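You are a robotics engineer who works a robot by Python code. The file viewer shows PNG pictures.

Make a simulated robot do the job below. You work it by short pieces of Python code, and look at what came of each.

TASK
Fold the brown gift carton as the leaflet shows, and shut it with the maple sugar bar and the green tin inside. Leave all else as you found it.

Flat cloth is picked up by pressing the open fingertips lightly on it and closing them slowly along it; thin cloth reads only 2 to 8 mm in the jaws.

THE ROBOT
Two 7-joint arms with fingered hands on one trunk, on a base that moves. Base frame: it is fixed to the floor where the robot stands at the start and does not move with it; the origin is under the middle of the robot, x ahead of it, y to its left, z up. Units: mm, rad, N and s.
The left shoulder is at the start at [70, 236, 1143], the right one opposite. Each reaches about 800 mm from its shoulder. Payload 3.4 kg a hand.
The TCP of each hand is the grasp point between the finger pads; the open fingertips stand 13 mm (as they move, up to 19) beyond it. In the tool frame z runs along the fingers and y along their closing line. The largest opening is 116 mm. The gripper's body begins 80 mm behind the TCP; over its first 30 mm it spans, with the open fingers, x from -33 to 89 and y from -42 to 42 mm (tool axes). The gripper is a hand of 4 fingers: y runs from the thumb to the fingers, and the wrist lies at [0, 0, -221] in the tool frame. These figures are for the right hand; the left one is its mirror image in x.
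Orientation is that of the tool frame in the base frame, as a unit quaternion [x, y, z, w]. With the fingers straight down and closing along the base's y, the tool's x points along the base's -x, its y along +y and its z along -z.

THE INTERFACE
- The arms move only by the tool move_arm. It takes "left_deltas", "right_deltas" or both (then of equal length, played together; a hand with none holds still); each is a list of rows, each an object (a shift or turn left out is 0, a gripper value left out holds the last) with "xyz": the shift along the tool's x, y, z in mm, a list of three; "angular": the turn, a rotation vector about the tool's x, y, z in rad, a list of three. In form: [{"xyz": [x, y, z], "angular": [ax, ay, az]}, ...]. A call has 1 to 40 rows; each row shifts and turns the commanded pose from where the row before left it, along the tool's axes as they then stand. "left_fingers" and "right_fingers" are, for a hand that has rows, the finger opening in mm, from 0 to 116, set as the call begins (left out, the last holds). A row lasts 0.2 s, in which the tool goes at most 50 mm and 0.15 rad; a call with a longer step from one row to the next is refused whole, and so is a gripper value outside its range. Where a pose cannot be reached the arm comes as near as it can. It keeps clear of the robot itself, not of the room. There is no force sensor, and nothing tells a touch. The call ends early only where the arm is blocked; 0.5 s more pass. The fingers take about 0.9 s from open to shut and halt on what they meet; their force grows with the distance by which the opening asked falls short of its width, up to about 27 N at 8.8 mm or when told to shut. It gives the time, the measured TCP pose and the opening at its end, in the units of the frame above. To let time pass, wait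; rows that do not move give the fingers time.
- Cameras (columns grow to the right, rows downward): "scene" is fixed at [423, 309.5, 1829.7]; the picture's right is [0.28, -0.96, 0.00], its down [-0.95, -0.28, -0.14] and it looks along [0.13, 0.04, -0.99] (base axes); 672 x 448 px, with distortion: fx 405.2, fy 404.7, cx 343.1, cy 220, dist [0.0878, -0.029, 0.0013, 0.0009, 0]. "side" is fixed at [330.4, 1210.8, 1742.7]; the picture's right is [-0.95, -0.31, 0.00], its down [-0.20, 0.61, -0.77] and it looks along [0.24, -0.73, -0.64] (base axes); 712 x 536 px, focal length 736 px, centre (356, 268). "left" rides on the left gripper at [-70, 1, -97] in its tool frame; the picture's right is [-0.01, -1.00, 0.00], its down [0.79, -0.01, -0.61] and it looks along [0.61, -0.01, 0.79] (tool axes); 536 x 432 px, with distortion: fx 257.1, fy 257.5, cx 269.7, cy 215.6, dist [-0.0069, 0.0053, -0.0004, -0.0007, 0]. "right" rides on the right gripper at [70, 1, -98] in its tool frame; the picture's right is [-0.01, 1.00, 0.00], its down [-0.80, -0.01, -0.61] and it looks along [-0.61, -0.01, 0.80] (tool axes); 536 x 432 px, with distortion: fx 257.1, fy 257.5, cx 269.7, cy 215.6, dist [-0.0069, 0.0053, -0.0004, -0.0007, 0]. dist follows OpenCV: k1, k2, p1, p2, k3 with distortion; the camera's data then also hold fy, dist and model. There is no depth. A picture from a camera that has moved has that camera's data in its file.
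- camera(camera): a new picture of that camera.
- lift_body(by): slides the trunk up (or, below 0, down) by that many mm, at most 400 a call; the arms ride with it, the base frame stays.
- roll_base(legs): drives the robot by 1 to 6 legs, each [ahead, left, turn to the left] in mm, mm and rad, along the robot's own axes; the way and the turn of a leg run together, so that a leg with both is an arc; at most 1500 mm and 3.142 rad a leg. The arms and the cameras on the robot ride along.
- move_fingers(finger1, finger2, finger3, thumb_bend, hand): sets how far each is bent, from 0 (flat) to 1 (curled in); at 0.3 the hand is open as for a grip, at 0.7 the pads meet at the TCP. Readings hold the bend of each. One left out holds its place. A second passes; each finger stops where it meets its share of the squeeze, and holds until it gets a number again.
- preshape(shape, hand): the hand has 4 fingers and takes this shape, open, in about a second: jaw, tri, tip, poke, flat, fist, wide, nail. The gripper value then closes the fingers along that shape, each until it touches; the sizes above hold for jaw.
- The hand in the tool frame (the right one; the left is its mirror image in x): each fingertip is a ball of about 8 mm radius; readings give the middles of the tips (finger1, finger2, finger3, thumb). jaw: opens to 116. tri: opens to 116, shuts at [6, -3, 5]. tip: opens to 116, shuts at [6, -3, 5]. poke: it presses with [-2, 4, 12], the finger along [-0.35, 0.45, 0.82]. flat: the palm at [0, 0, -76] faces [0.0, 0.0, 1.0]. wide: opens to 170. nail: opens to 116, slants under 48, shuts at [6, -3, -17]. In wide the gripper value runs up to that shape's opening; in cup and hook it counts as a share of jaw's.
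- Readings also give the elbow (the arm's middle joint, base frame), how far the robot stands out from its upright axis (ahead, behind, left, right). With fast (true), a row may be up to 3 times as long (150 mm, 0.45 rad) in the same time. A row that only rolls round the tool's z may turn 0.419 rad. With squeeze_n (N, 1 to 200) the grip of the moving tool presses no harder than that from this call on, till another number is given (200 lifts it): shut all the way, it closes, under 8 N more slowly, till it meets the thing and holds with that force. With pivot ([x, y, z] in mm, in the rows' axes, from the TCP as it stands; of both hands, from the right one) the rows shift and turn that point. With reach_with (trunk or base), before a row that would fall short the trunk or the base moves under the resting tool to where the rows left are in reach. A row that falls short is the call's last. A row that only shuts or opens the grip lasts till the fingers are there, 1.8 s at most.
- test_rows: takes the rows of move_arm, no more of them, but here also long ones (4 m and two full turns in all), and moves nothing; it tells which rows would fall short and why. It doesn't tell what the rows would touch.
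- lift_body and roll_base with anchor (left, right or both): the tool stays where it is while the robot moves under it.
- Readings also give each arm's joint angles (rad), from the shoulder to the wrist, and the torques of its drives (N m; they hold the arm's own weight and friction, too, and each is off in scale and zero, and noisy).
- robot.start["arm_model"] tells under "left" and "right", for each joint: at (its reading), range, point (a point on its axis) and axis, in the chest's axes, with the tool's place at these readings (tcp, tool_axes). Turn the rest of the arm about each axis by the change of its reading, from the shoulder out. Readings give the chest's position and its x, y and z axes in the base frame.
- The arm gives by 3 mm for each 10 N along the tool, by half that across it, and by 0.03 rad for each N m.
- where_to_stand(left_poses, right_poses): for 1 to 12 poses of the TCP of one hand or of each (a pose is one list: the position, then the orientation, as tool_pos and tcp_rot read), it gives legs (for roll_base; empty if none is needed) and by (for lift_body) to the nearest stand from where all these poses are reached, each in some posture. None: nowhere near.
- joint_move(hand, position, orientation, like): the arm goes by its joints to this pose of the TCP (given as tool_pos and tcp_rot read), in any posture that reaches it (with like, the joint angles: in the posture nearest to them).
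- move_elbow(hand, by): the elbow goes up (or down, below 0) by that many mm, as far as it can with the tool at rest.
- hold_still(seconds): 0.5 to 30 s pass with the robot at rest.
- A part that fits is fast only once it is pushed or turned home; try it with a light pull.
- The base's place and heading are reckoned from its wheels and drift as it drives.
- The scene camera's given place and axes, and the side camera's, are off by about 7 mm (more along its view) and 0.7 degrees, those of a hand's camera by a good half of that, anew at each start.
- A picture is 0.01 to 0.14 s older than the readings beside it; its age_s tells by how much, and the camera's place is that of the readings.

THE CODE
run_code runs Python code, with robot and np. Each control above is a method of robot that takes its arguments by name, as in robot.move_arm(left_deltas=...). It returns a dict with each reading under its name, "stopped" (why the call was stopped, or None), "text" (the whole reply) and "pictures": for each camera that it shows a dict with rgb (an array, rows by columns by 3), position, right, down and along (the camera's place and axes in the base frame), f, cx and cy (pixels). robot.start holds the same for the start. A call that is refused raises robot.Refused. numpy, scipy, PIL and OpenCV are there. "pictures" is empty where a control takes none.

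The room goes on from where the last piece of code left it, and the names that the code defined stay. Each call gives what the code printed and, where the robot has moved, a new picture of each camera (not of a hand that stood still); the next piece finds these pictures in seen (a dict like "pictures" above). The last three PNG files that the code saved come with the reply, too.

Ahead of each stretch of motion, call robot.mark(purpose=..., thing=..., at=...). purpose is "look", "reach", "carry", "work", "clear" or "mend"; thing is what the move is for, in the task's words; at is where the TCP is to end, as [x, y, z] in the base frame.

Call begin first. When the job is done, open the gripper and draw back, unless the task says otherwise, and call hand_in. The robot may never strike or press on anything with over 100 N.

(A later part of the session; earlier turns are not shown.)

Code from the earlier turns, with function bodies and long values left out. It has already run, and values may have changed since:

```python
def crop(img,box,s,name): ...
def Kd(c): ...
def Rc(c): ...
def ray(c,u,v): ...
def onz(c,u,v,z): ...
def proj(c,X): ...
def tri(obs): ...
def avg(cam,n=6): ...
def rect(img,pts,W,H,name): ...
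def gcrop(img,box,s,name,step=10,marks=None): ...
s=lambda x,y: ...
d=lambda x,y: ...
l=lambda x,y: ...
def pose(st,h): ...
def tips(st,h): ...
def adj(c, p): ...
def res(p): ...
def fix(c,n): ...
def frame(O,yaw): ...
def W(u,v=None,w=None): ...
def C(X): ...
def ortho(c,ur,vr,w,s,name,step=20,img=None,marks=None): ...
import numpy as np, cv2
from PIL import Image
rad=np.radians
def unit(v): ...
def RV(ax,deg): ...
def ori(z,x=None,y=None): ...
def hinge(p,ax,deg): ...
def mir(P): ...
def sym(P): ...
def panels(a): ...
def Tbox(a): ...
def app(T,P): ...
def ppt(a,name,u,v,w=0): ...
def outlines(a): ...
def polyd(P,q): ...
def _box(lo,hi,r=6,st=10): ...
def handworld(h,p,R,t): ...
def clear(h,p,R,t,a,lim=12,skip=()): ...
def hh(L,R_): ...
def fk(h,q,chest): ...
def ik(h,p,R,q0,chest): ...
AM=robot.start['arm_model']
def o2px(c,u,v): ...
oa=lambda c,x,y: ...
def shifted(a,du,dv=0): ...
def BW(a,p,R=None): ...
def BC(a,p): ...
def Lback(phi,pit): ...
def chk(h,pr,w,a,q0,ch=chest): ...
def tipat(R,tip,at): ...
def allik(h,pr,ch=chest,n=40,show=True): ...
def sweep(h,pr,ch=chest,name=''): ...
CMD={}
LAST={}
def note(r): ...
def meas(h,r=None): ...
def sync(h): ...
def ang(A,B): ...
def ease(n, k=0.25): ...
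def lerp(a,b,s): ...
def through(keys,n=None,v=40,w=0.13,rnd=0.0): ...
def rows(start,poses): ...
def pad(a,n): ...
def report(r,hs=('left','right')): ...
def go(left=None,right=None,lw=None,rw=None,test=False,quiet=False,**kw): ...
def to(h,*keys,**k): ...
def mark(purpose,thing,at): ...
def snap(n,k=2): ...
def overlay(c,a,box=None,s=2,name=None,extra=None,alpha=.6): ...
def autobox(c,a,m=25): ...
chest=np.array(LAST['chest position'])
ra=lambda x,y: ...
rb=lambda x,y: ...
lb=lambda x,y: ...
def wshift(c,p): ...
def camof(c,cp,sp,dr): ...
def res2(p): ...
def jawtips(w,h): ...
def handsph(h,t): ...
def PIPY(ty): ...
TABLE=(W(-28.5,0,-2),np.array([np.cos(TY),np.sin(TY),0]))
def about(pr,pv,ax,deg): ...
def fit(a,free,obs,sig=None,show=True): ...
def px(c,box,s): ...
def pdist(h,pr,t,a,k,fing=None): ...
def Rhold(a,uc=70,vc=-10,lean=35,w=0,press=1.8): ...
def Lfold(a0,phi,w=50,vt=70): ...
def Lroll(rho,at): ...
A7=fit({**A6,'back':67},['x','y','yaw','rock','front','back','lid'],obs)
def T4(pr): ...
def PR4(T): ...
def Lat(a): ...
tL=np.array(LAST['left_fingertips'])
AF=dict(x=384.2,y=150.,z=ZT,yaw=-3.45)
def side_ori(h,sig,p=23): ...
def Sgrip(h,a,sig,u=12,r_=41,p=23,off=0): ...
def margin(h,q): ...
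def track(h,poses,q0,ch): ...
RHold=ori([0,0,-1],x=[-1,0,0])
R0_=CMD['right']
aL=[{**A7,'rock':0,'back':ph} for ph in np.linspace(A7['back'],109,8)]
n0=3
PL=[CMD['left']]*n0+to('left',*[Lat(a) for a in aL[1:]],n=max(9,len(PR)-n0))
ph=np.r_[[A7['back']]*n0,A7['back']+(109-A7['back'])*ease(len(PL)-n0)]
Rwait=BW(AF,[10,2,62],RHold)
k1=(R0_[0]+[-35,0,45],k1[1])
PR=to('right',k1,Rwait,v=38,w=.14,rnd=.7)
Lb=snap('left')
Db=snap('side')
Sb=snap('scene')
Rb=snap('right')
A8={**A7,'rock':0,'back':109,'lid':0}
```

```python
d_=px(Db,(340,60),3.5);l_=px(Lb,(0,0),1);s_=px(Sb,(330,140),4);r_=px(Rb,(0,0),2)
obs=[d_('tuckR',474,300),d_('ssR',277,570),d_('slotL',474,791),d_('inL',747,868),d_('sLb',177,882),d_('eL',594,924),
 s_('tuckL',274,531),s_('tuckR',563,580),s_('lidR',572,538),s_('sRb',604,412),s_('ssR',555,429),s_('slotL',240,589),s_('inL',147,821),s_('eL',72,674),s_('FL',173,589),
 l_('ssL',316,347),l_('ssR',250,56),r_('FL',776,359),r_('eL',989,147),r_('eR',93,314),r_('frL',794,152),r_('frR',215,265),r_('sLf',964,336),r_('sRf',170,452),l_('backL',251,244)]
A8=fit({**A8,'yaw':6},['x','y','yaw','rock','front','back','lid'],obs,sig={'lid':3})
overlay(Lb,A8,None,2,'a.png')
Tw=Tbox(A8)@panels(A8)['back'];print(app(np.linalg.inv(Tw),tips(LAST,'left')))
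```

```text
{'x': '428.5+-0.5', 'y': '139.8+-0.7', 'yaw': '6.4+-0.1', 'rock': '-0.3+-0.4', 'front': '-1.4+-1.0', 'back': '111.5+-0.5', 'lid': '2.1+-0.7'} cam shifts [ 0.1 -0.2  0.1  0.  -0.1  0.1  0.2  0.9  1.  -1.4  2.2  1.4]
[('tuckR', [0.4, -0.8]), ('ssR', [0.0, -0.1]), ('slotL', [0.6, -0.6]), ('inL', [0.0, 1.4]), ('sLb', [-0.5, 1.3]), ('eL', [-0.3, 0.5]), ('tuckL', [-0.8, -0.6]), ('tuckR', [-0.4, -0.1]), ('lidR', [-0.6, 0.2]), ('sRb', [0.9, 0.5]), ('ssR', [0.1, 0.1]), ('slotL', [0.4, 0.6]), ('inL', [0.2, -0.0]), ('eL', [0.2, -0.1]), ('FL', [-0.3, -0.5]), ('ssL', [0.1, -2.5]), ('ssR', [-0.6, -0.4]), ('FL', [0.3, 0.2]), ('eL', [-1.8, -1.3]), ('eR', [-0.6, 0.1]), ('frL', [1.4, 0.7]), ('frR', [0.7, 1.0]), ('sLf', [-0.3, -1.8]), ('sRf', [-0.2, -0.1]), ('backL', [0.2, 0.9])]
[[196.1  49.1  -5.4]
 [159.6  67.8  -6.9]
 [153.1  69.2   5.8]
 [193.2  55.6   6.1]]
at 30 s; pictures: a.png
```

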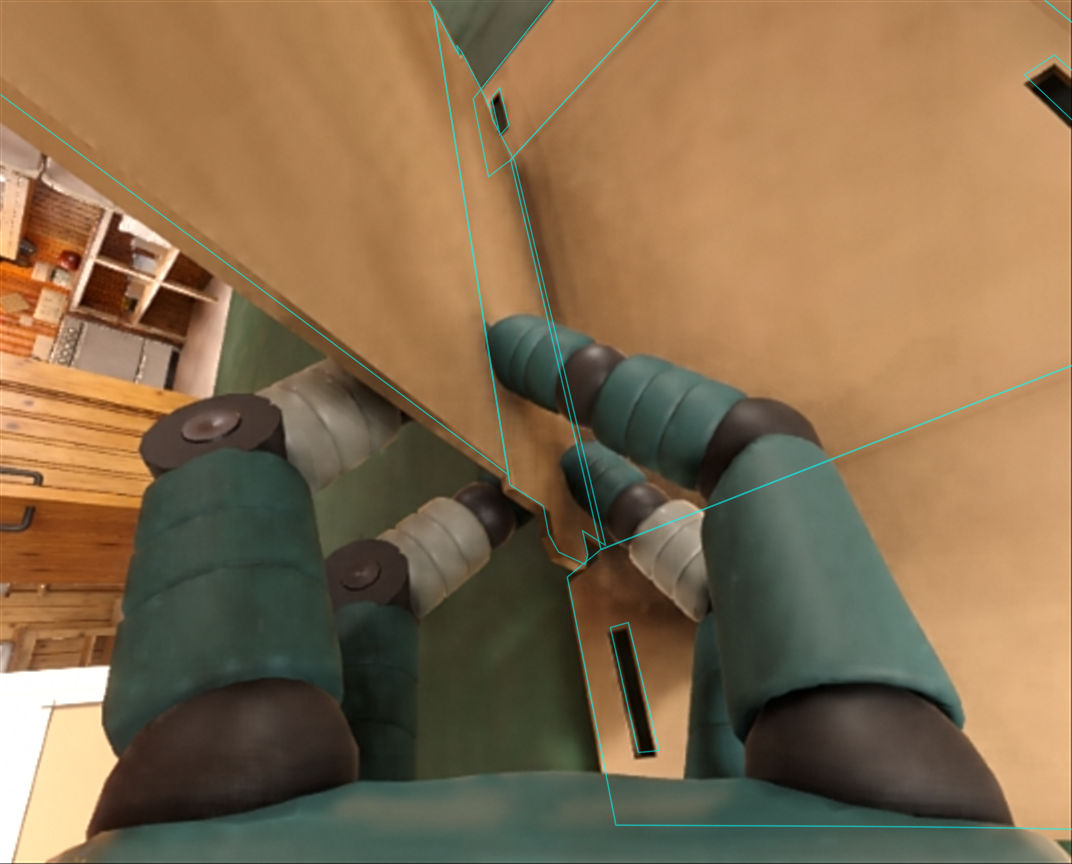

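```python
A8={**A8,'rock':0,'front':0}
Tw=Tbox(A8)@panels(A8)['back'];GL=np.linalg.inv(Tw)@T4(CMD['left']);tL=np.array(LAST['left_fingertips'])
def mix(a,b,s): return {k:a.get(k,0)+(b.get(k,0)-a.get(k,0))*s for k in set(a)|set(b) if k!='edge'}
Aend={**AF,'back':90,'yaw':-4.5}
path=[mix(A8,{**A8,'back':96},.5),mix({**A8,'back':96},Aend,.15)]+[mix({**A8,'back':90},Aend,s) for s in (.4,.7,1)]
PL=to('left',*[Lat(a) for a in path],v=14,w=.08)
for a in path: print(clear('right',*CMD['right'],116,a,20),hh((*Lat(a),tL),(*CMD['right'],116)),clear('left',*Lat(a),tL,a,10,skip=('back','lid')))
mark('work','brown gift carton, back wall',PL[-1][0])
r=go(left=PL,rw=116)
Lb=snap('left');Db=snap('side');Sb=snap('scene');Rb=snap('right')
overlay(Sb,Aend,(310,170,510,400),4,'a.png');overlay(Rb,Aend,None,2,'c.png');overlay(Db,Aend,(360,60,640,350),3.5,'b.png')
```

```text
[] (52.3, 'cam', 'f2p') ['base:f3t 9.4(in)', 'sL:f3p 9.6(in)']
[] (64.0, 'f4p', 'f2t') []
[] (63.1, 'f4p', 'f2t') []
[] (55.1, 'f4p', 'f2t') []
[] (46.8, 'f4p', 'f2d') []
t 32.1 stopped None
left [516.1 200.9 904.1] err (array([-0.11, -0.28, -0.32]), array([-0.28,  0.08,  0.1 ])) w 6.4 q [0.684, 0.738, -0.792, 1.646, 1.941, -1.138, -0.061] tq [11.62, 2.28, 5.27, 4.19, 0.52, 0.01, 0.05] 
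   tips [[-19.0, 18.1, 2.4], [18.7, 2.0, 2.6], [18.2, -10.6, 2.8], [-18.8, 5.4, -2.3]] bend [0.64, 0.73, 0.69, 0.79] elbow [263.1, 553.3, 987.2]
right [393.8 150.8 925.8] err (array([-0.5 , -0.59,  0.76]), array([0.12, 0.11, 0.24])) w 116.0 q [2.327, 0.108, -2.203, 1.972, -0.916, 0.918, 3.007] tq [10.95, 3.0, 4.7, -2.84, -0.05, 0.06, 0.02] 
   tips [[19.3, 65.5, 4.7], [-18.0, 65.7, 5.0], [-18.9, -65.5, 5.4], [18.7, -66.3, 5.3]] bend [0.3, 0.3, 0.3, 0.3] elbow [323.2, -96.1, 1317.6]
at 32 s; pictures: scene, right, left, side, a.png, c.png, b.png
```

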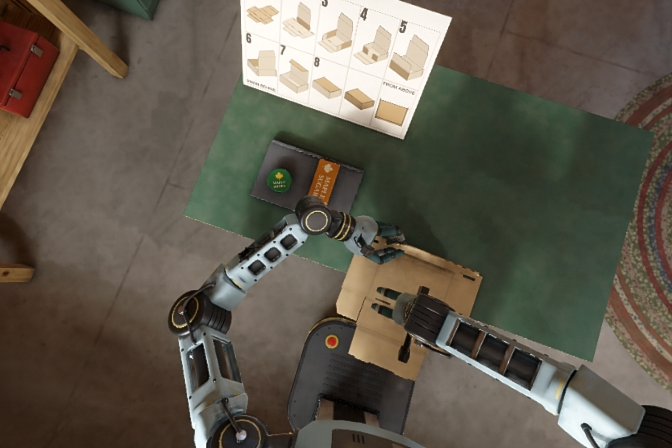

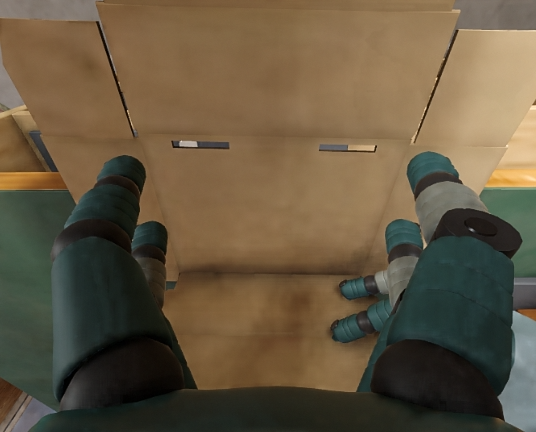

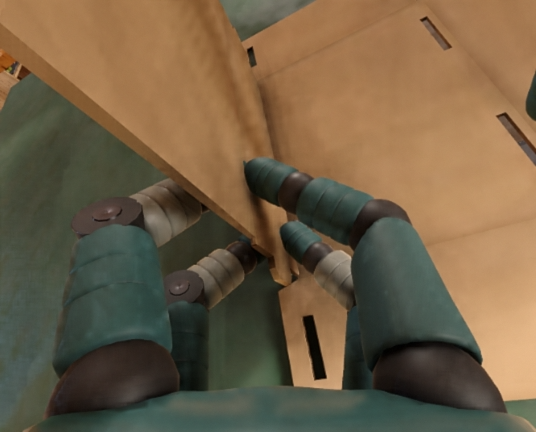

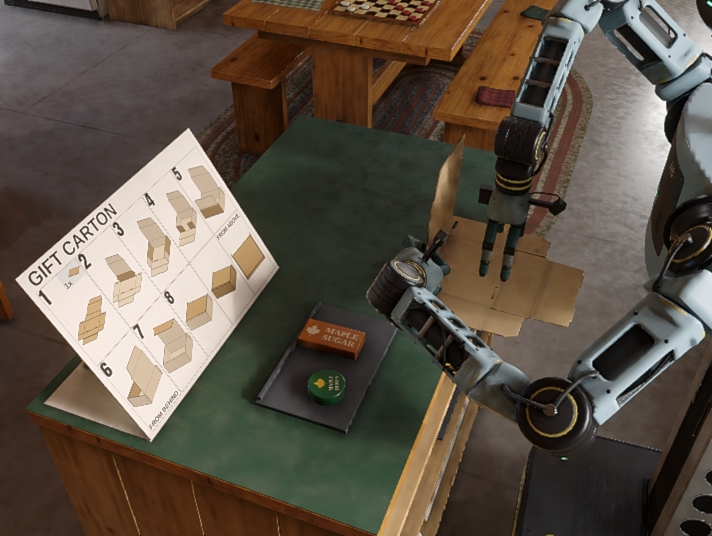

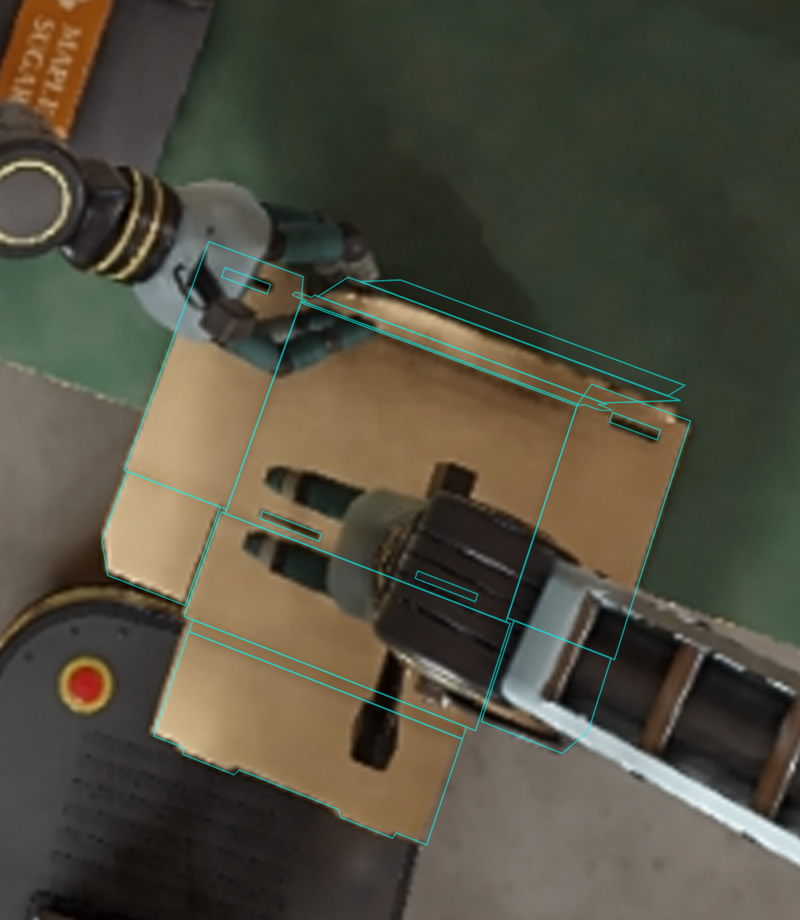

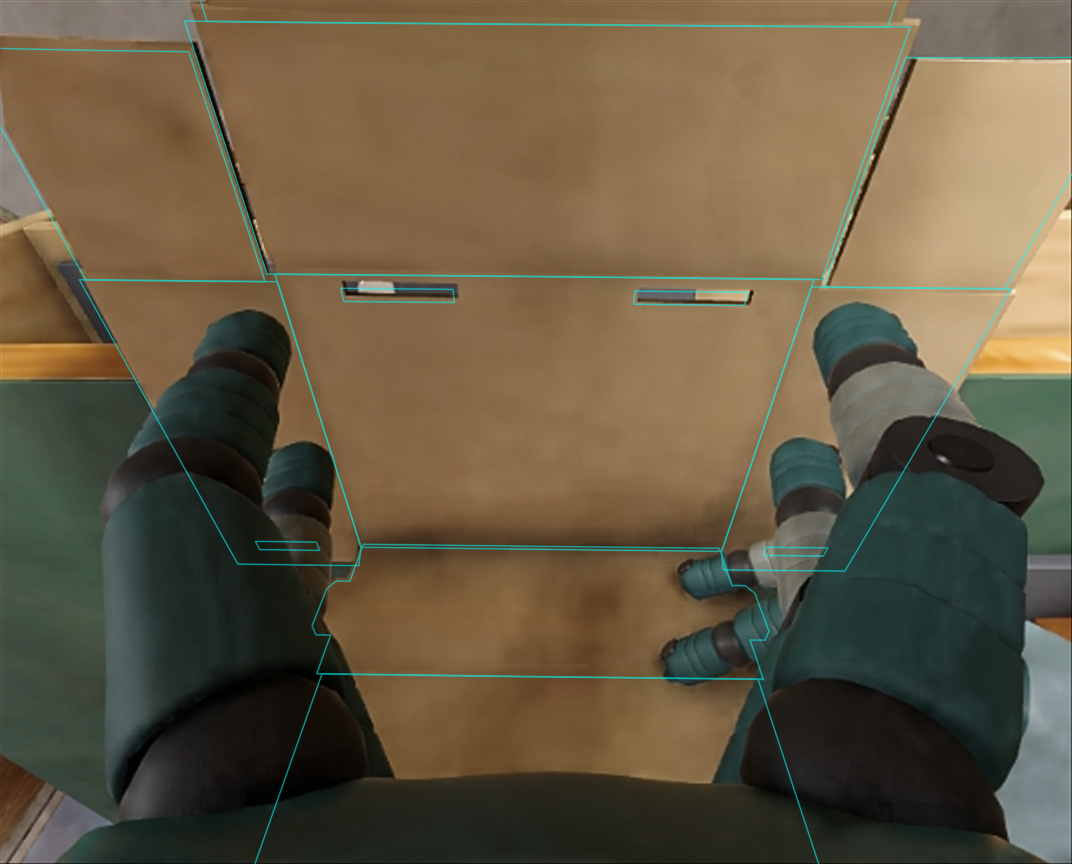

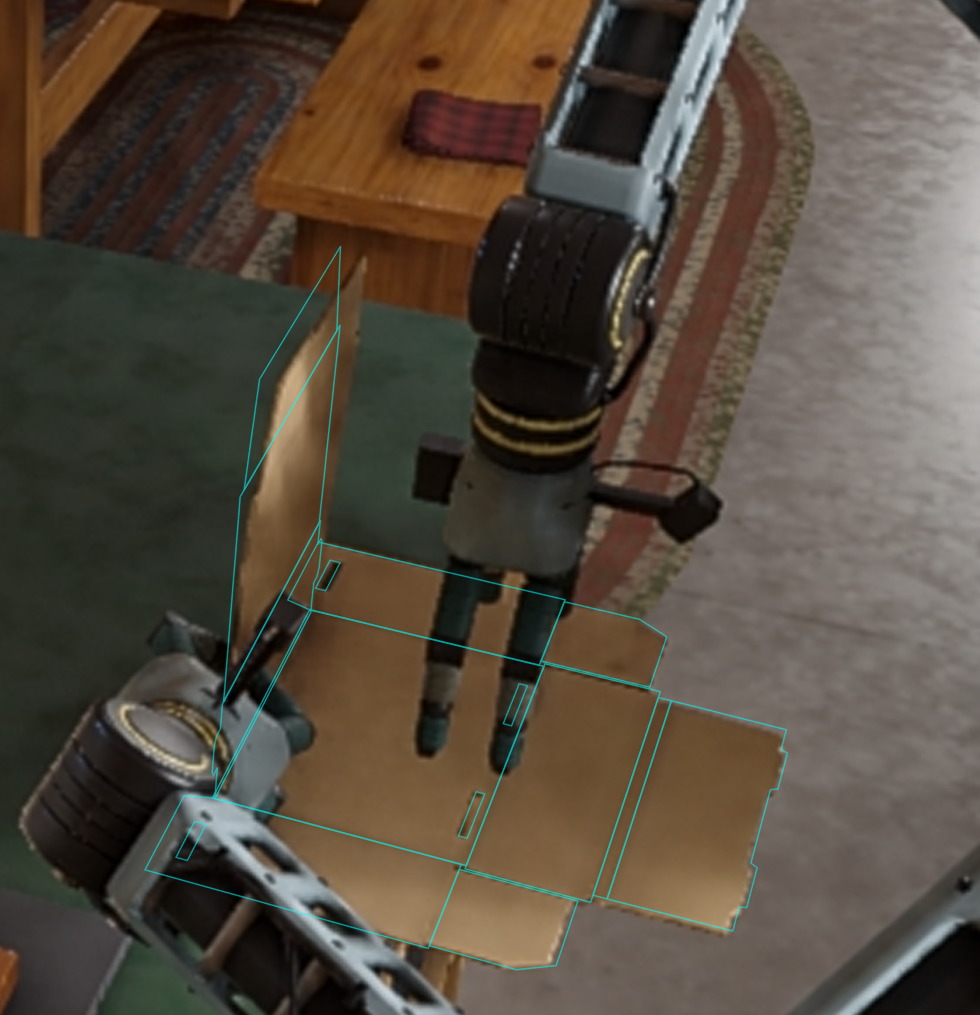

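```python
d_=px(Db,(360,60),3.5);l_=px(Lb,(0,0),1);s_=px(Sb,(310,170),4);r_=px(Rb,(0,0),2)
obs=[d_('tuckR',364,258),d_('ssR',329,576),d_('slotL',471,816),d_('inL',731,932),d_('inR',783,730),d_('eL',555,966),
 s_('sRb',689,424),s_('ssR',634,428),s_('slotL',290,527),s_('inL',152,737),s_('inR',427,846),s_('eL',107,576),s_('FL',221,511),s_('sLf',124,471),
 l_('ssL',315,347),l_('ssR',251,57),l_('slotR',436,33),l_('sLb0',279,290),r_('FL',826,286),r_('FR',270,273),r_('frL',921,19),r_('frR',192,14),r_('sLf',1016,290),r_('slotL',694,297),r_('slotR',400,290),l_('backL',250,240),l_(('back',131,-85),258,82)]
A9=fit({**Aend,'back':93},['x','y','yaw','rock','front','back','lid'],obs,sig={'lid':1.5})
overlay(Lb,A9,(150,0,536,420),3,'a.png');overlay(Lb,None,(200,0,360,400),3.5,'b.png')
Tw=Tbox(A9)@panels(A9)['back'];print(app(np.linalg.inv(Tw),tips(LAST,'left')))
```

```text
Traceback (most recent call last):
  File "code36", line 6, in <module>
    A9=fit({**Aend,'back':93},['x','y','yaw','rock','front','back','lid'],obs,sig={'lid':1.5})
KeyError: 'edge'
at 32 s; pictures: none, as the robot has not moved
```

```python
A9=fit({**Aend,'back':93,'edge':131},['x','y','yaw','rock','front','back','lid'],obs,sig={'lid':1.5})
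overlay(Lb,A9,(150,0,536,420),3,'a.png');overlay(Lb,None,(200,0,360,400),3.5,'b.png')
Tw=Tbox(A9)@panels(A9)['back'];print(app(np.linalg.inv(Tw),tips(LAST,'left')))
```

```text
{'x': '383.3+-0.5', 'y': '150.2+-0.6', 'yaw': '-4.9+-0.1', 'rock': '0.1+-0.4', 'front': '0.1+-0.7', 'back': '89.5+-0.6', 'lid': '4.2+-0.7'} cam shifts [ 0.3 -0.  -0.1 -0.4 -0.   0.   0.8 -0.7  0.1 -0.3  1.4  1.5]
[('tuckR', [0.0, -1.7]), ('ssR', [0.4, -0.1]), ('slotL', [0.2, -0.1]), ('inL', [-0.0, 0.1]), ('inR', [1.0, 0.8]), ('eL', [-0.5, 0.1]), ('sRb', [0.3, 0.2]), ('ssR', [0.1, 0.4]), ('slotL', [-0.1, 0.0]), ('inL', [0.1, -0.4]), ('inR', [-1.1, -0.2]), ('eL', [0.1, -0.5]), ('FL', [0.1, -0.5]), ('sLf', [0.1, -0.2]), ('ssL', [1.4, -1.2]), ('ssR', [0.3, -0.3]), ('slotR', [-1.6, -1.7]), ('sLb0', [-0.4, 0.3]), ('FL', [-0.2, -0.6]), ('FR', [0.6, 1.4]), ('frL', [-0.1, 1.9]), ('frR', [-2.1, -1.6]), ('sLf', [-0.4, -0.4]), ('slotL', [0.6, -0.4]), ('slotR', [0.6, 0.7]), ('backL', [0.3, 6.1]), (('back', 131, -85), [-0.8, 0.1])]
[[194.2  48.5  -6. ]
 [157.7  67.   -7.6]
 [153.1  68.8   4. ]
 [191.2  55.    5.5]]
at 32 s; pictures: a.png, b.png
```

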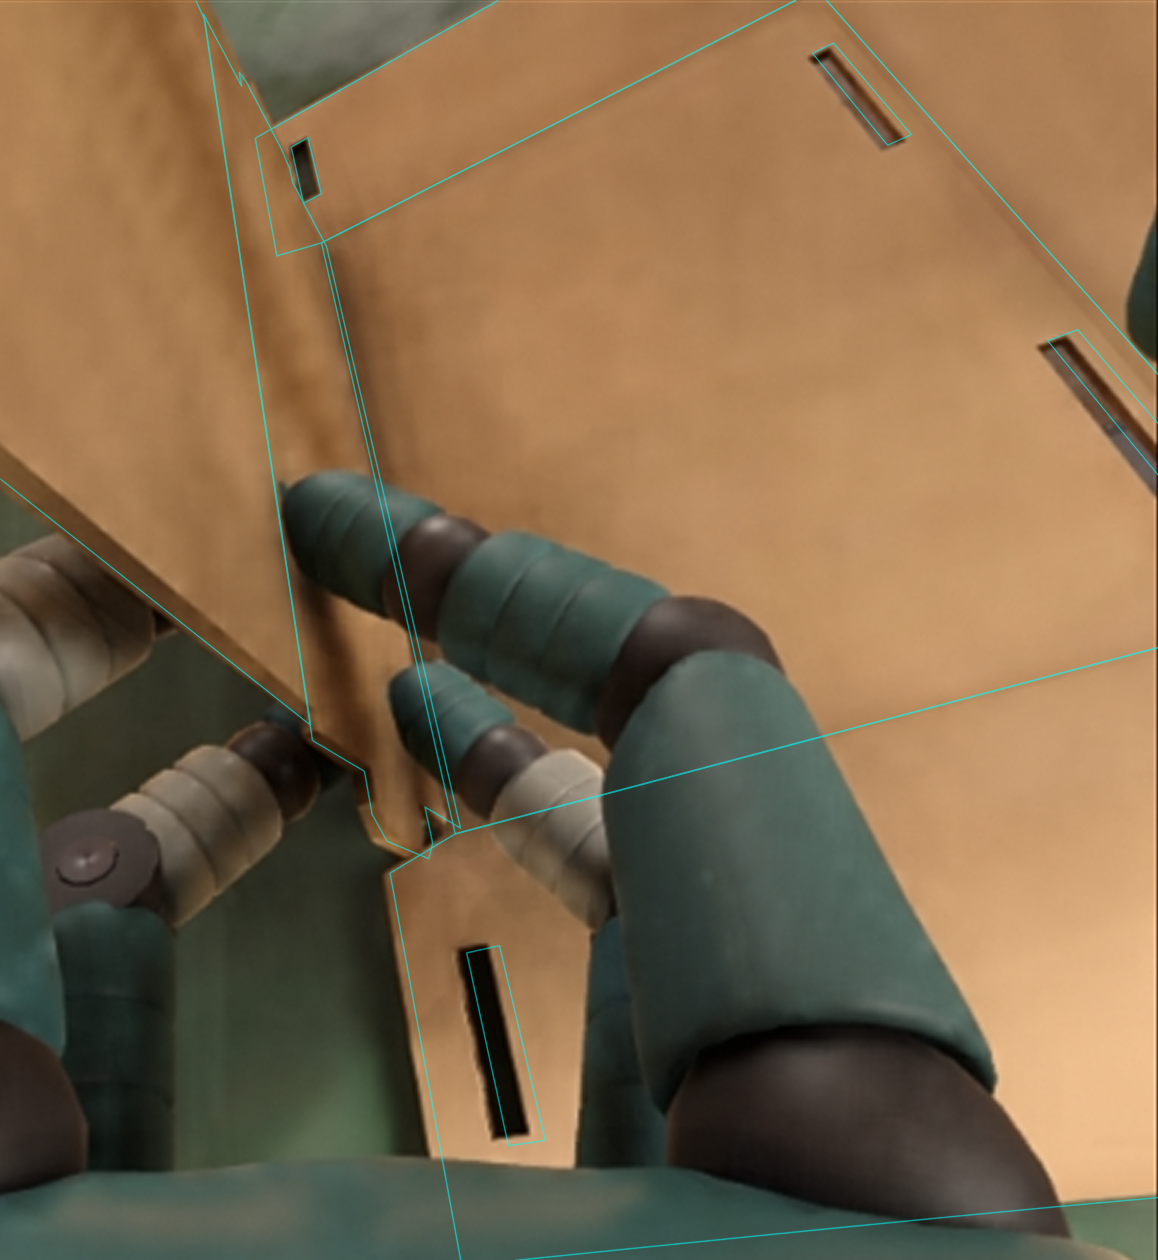

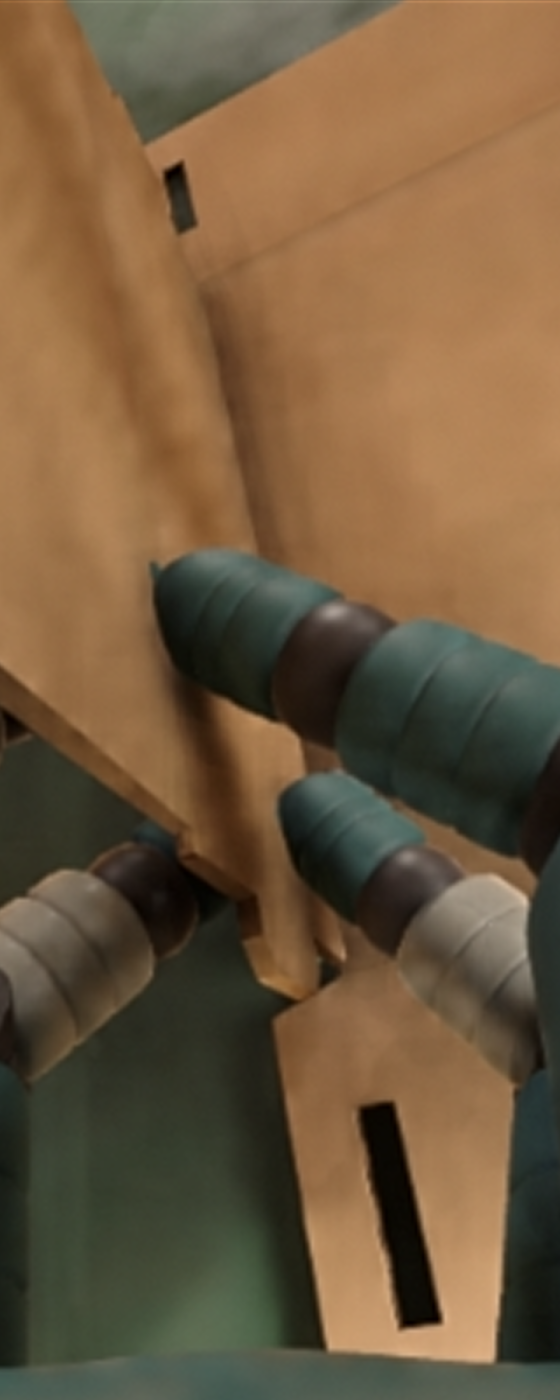

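```python
mark('clear','brown gift carton, back wall',CMD['left'][0])
r=go(left=[CMD['left']]*2,lw=38)
Lb=snap('left');Db=snap('side');Sb=snap('scene');Rb=snap('right')
A9={**A9,'rock':0,'front':0,'lid':0,'back':90}
overlay(Sb,A9,(310,170,510,400),4,'a.png');overlay(Lb,A9,(100,0,536,420),2.5,'c.png');overlay(Db,A9,(360,60,640,350),3.5,'b.png')
```

```text
t 33.6 stopped None
left [515.8 200.  904.2] err (array([-0.41, -1.18, -0.22]), array([-0.1 ,  0.01,  0.06])) w 42.5 q [0.688, 0.737, -0.794, 1.644, 1.939, -1.138, -0.061] tq [11.14, 2.09, 5.53, 4.6, 0.64, 0.13, 0.04] 
   tips [[-18.9, 39.3, 4.0], [18.5, 26.9, 5.5], [19.2, -28.6, 5.3], [-19.7, -26.2, 3.5]] bend [0.48, 0.57, 0.56, 0.57] elbow [263.1, 553.3, 987.2]
right [393.9 150.8 925.8] err (array([-0.4 , -0.59,  0.76]), array([0.12, 0.11, 0.24])) w 116.0 q [2.327, 0.108, -2.203, 1.972, -0.916, 0.918, 3.007] tq [10.59, 2.71, 4.75, -2.97, -0.06, 0.05, 0.03] 
   tips [[19.3, 65.5, 4.7], [-18.0, 65.7, 5.0], [-18.9, -65.5, 5.4], [18.7, -66.3, 5.3]] bend [0.3, 0.3, 0.3, 0.3] elbow [323.2, -96.1, 1317.6]
at 34 s; pictures: scene, left, side, a.png, c.png, b.png
```

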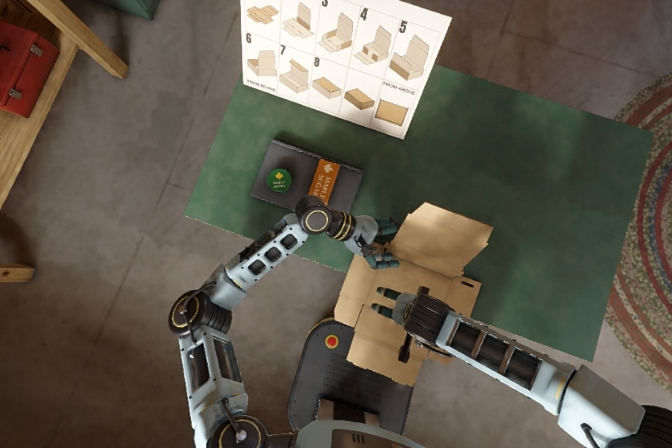

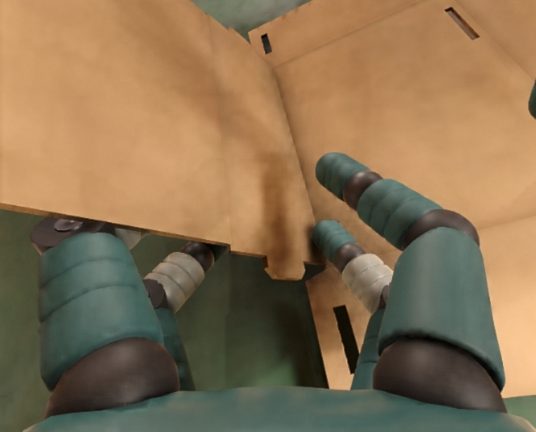

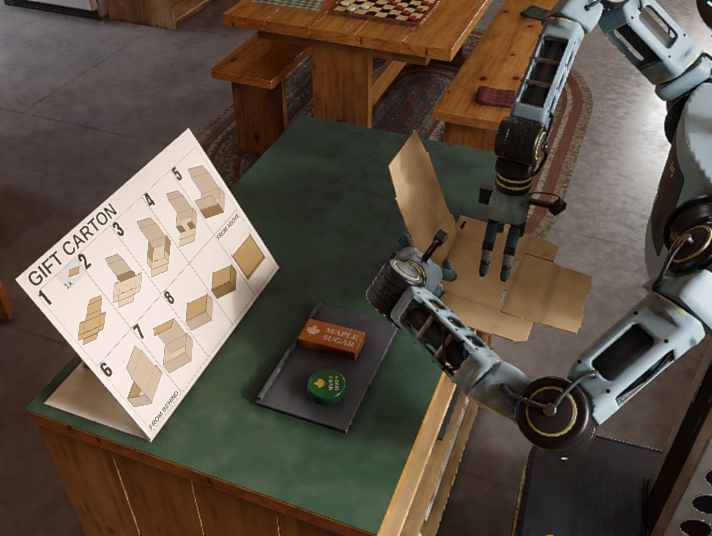

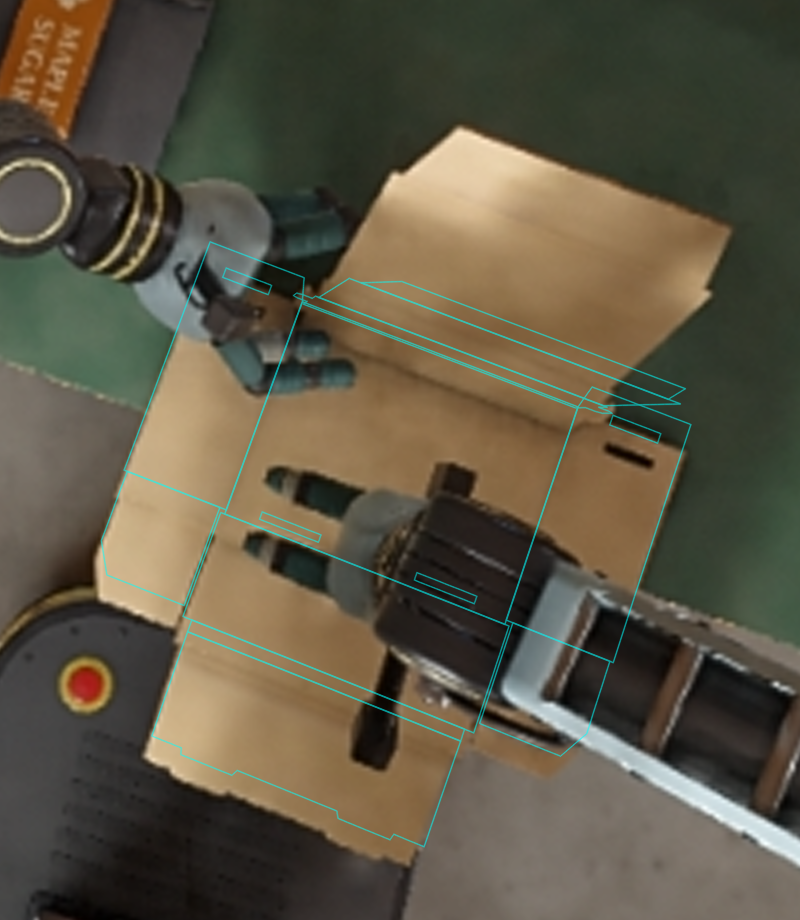

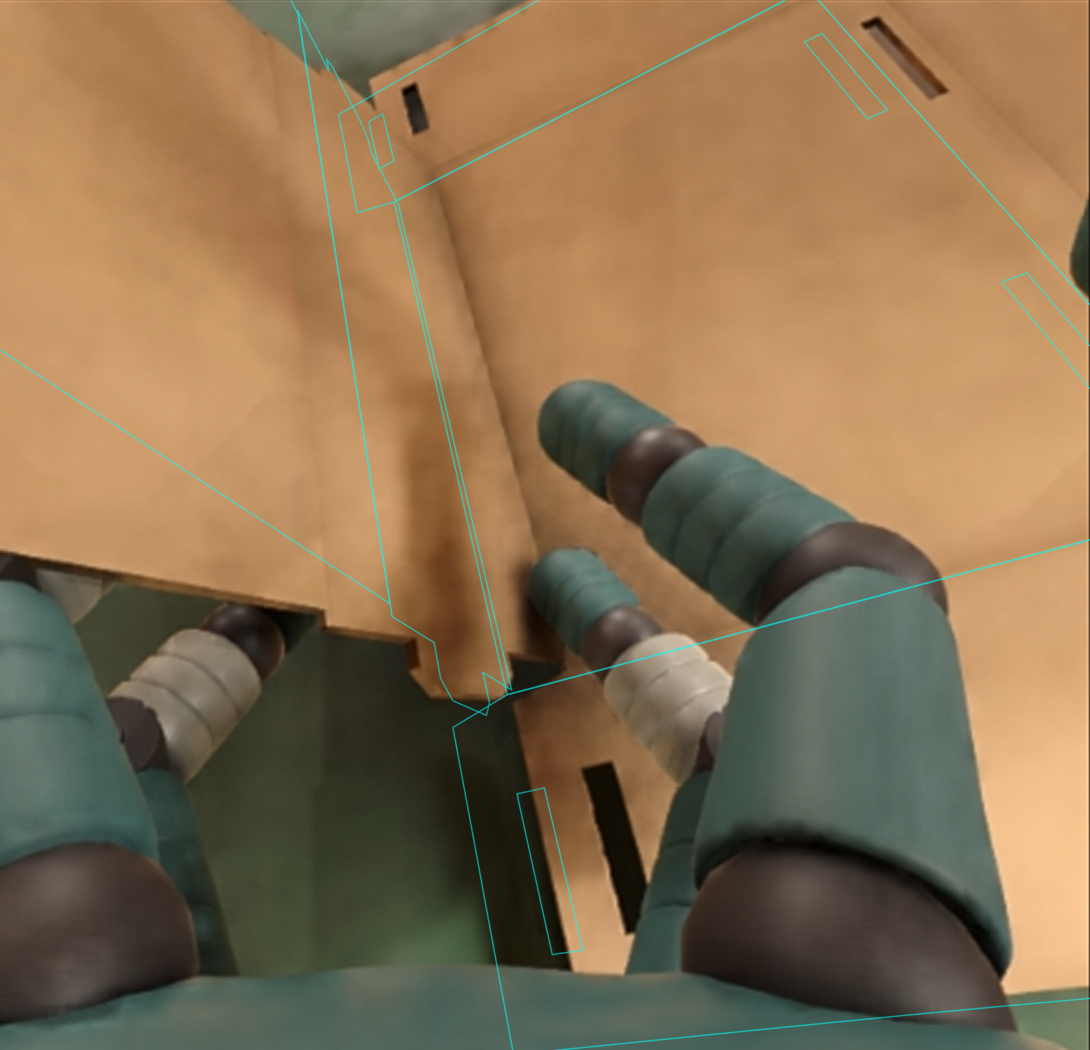

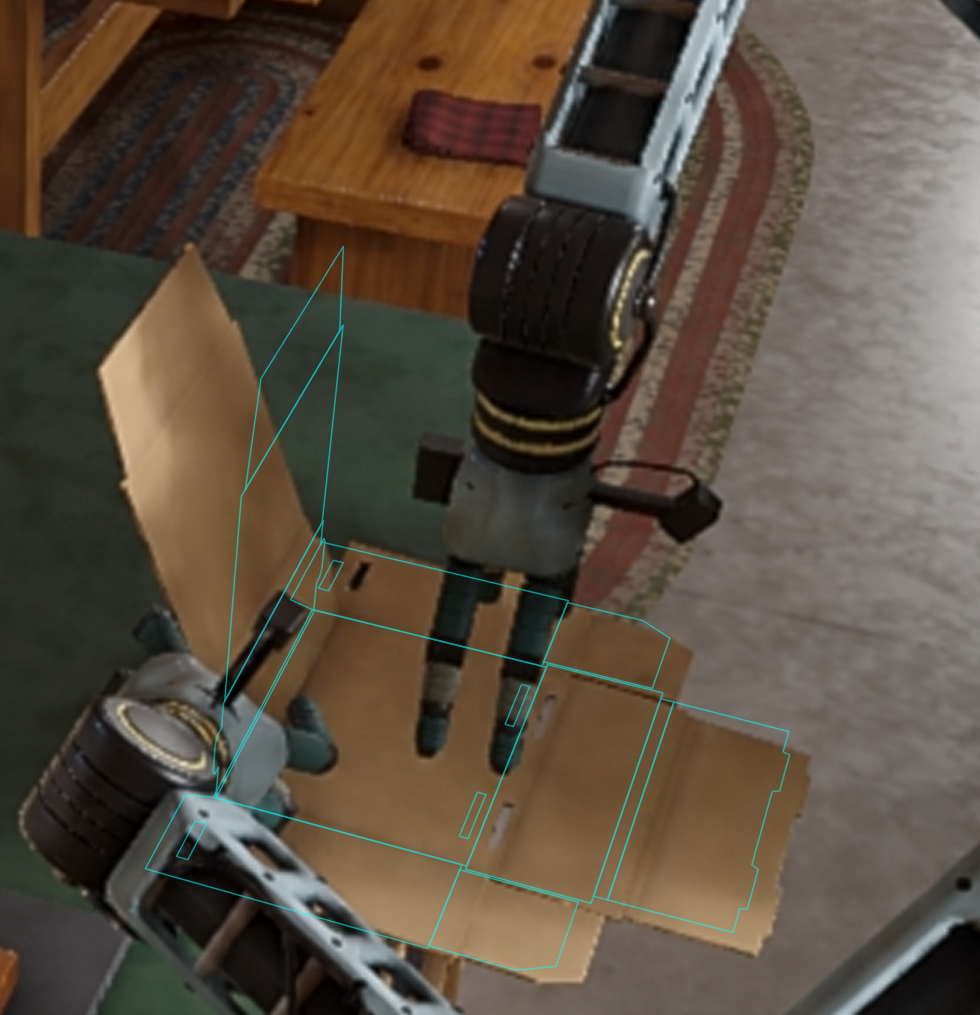

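```python
d_=px(Db,(360,60),3.5);l_=px(Lb,(100,0),2.5);s_=px(Sb,(310,170),4)
obs=[d_('tuckR',191,243),d_('tuckL',98,372),d_('lidL',122,485),d_('lidR',236,321),d_('ssR',359,577),d_('sRb',351,542),d_('slotL',502,825),d_('inL',757,956),d_('inR',809,755),d_('eL',584,982),
 s_('tuckL',459,125),s_('tuckR',733,231),s_('lidL',389,175),s_('lidR',712,295),s_('sRb',686,453),s_('ssR',629,456),s_('inL',145,759),s_('inR',415,865),s_('eL',100,598),
 l_('ssL',618,849),l_('ssR',415,108),l_('slotR',905,58),l_('sRb',370,81),l_('backL',325,626),l_('BL',563,664),l_('backR',265,32)]
A10=fit({**A9,'back':60,'edge':55,'x':368},['x','y','yaw','rock','front','back','lid'],obs,sig={'lid':3})
overlay(Lb,A10,None,2,'a.png')
Tw=Tbox(A10)@panels(A10)['back'];print(app(np.linalg.inv(Tw),tips(LAST,'left')));print(BC(A10,TABLE[0]))
print(clear('left',*meas('left'),np.array(LAST['left_fingertips']),A10))
```

```text
{'x': '367.8+-0.5', 'y': '150.5+-0.6', 'yaw': '-5.1+-0.1', 'rock': '3.1+-0.4', 'front': '-0.4+-0.8', 'back': '63.0+-0.5', 'lid': '1.2+-0.6'} cam shifts [ 0.1  0.1 -0.3 -0.2 -0.1 -0.1  0.4  0.2  0. ]
[('tuckR', [0.1, -0.5]), ('tuckL', [0.1, -0.7]), ('lidL', [0.5, 0.4]), ('lidR', [-0.3, -0.4]), ('ssR', [0.2, -0.4]), ('sRb', [-0.3, -0.3]), ('slotL', [-0.3, 0.4]), ('inL', [0.3, 0.1]), ('inR', [1.0, 0.1]), ('eL', [-0.4, 0.3]), ('tuckL', [-0.3, 0.4]), ('tuckR', [-0.2, -0.5]), ('lidL', [0.2, -0.8]), ('lidR', [0.4, -0.3]), ('sRb', [0.3, -0.2]), ('ssR', [0.4, 0.2]), ('inL', [-0.3, -0.4]), ('inR', [-0.9, 0.7]), ('eL', [-0.1, -0.0]), ('ssL', [-0.1, -1.0]), ('ssR', [0.2, -0.3]), ('slotR', [-0.5, -1.8]), ('sRb', [-0.6, -0.2]), ('backL', [0.5, 1.6]), ('BL', [-0.2, 0.5]), ('backR', [0.3, 0.1])]
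[[208.   44.2 -10.5]
 [177.5  61.  -29.1]
 [137.2  70.9   7.7]
 [161.4  55.5  34.1]]
[54.  11.8 -1.9]
['base:f3t 0.5(in)', 'back:f3t -0.3(in)', 'lid:f1m -4.2(out)', 'sL:f3d 6.0(in)', 'TABLE:f3t 6.3']
at 34 s; pictures: a.png
```

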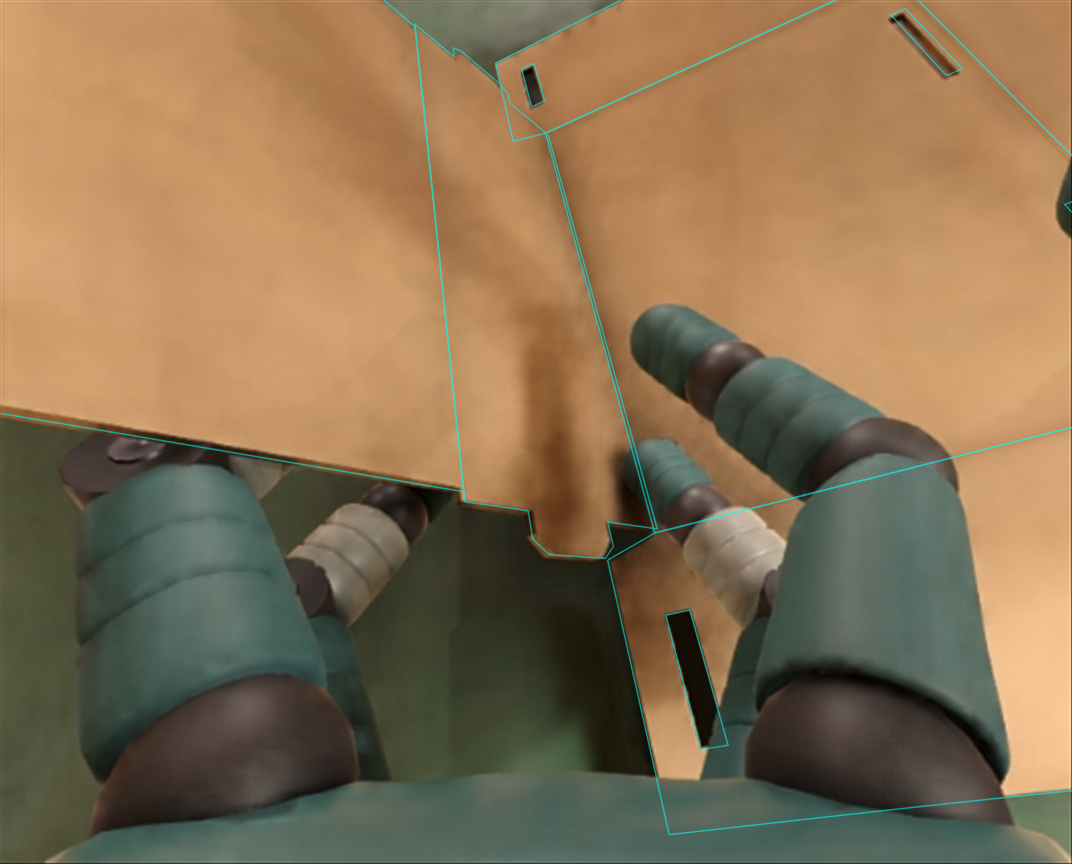

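```python
p_=23
Gal=T4((np.array([131+40,57,-1.]),ori([-np.sin(rad(p_)),-np.cos(rad(p_)),0],x=[-np.cos(rad(p_)),np.sin(rad(p_)),0])))
AF={**AF,'x':382.5,'yaw':-4.0}
Lg=PR4(Tbox(AF)@panels({'back':90})['back']@Gal)
print(Lg[0]-CMD['left'][0],np.degrees(ang(Lg[1],CMD['left'][1])),clear('left',*Lg,2,{**AF,'back':90},15))
mark('mend','brown gift carton, back wall',Lg[0])
r=go(left=to('left',Lg,w=.11),lw=9)
Lb=snap('left');Db=snap('side');Sb=snap('scene')
A9={**AF,'back':90}
overlay(Sb,A9,(310,170,510,400),4,'a.png');overlay(Lb,A9,(100,0,536,420),2.5,'c.png')
```

```text
[ 1.  -3.5 -2.4] 25.89725370101787 ['base:f3t 11.6(in)', 'back:f3t -0.0(in)', 'lid:f1m -0.0(out)', 'TABLE:f2t 13.6']
t 35.3 stopped None
left [517.2 197.2 902.7] err (array([ 0.04, -0.52,  0.66]), array([ 0.1 ,  0.12, -0.07])) w 12.4 q [0.688, 0.726, -0.822, 1.587, 2.037, -1.122, 0.288] tq [11.25, 2.21, 5.5, 4.54, 0.74, 0.14, -0.01] 
   tips [[-19.0, 11.2, 1.1], [18.9, 4.9, 0.8], [19.6, -8.6, 2.8], [-18.7, -3.3, -0.6]] bend [0.69, 0.72, 0.7, 0.82] elbow [264.4, 550.1, 984.8]
right [393.8 150.8 925.9] err (array([-0.5 , -0.59,  0.86]), array([0.12, 0.11, 0.24])) w 116.0 q [2.325, 0.106, -2.204, 1.972, -0.92, 0.916, 3.007] tq [10.45, 2.63, 4.54, -2.94, -0.04, 0.06, 0.03] 
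   tips [[19.3, 65.5, 4.7], [-18.0, 65.7, 5.0], [-18.9, -65.5, 5.4], [18.7, -66.3, 5.3]] bend [0.3, 0.3, 0.3, 0.3] elbow [320.5, -91.0, 1321.3]
at 35 s; pictures: scene, left, side, a.png, c.png
```

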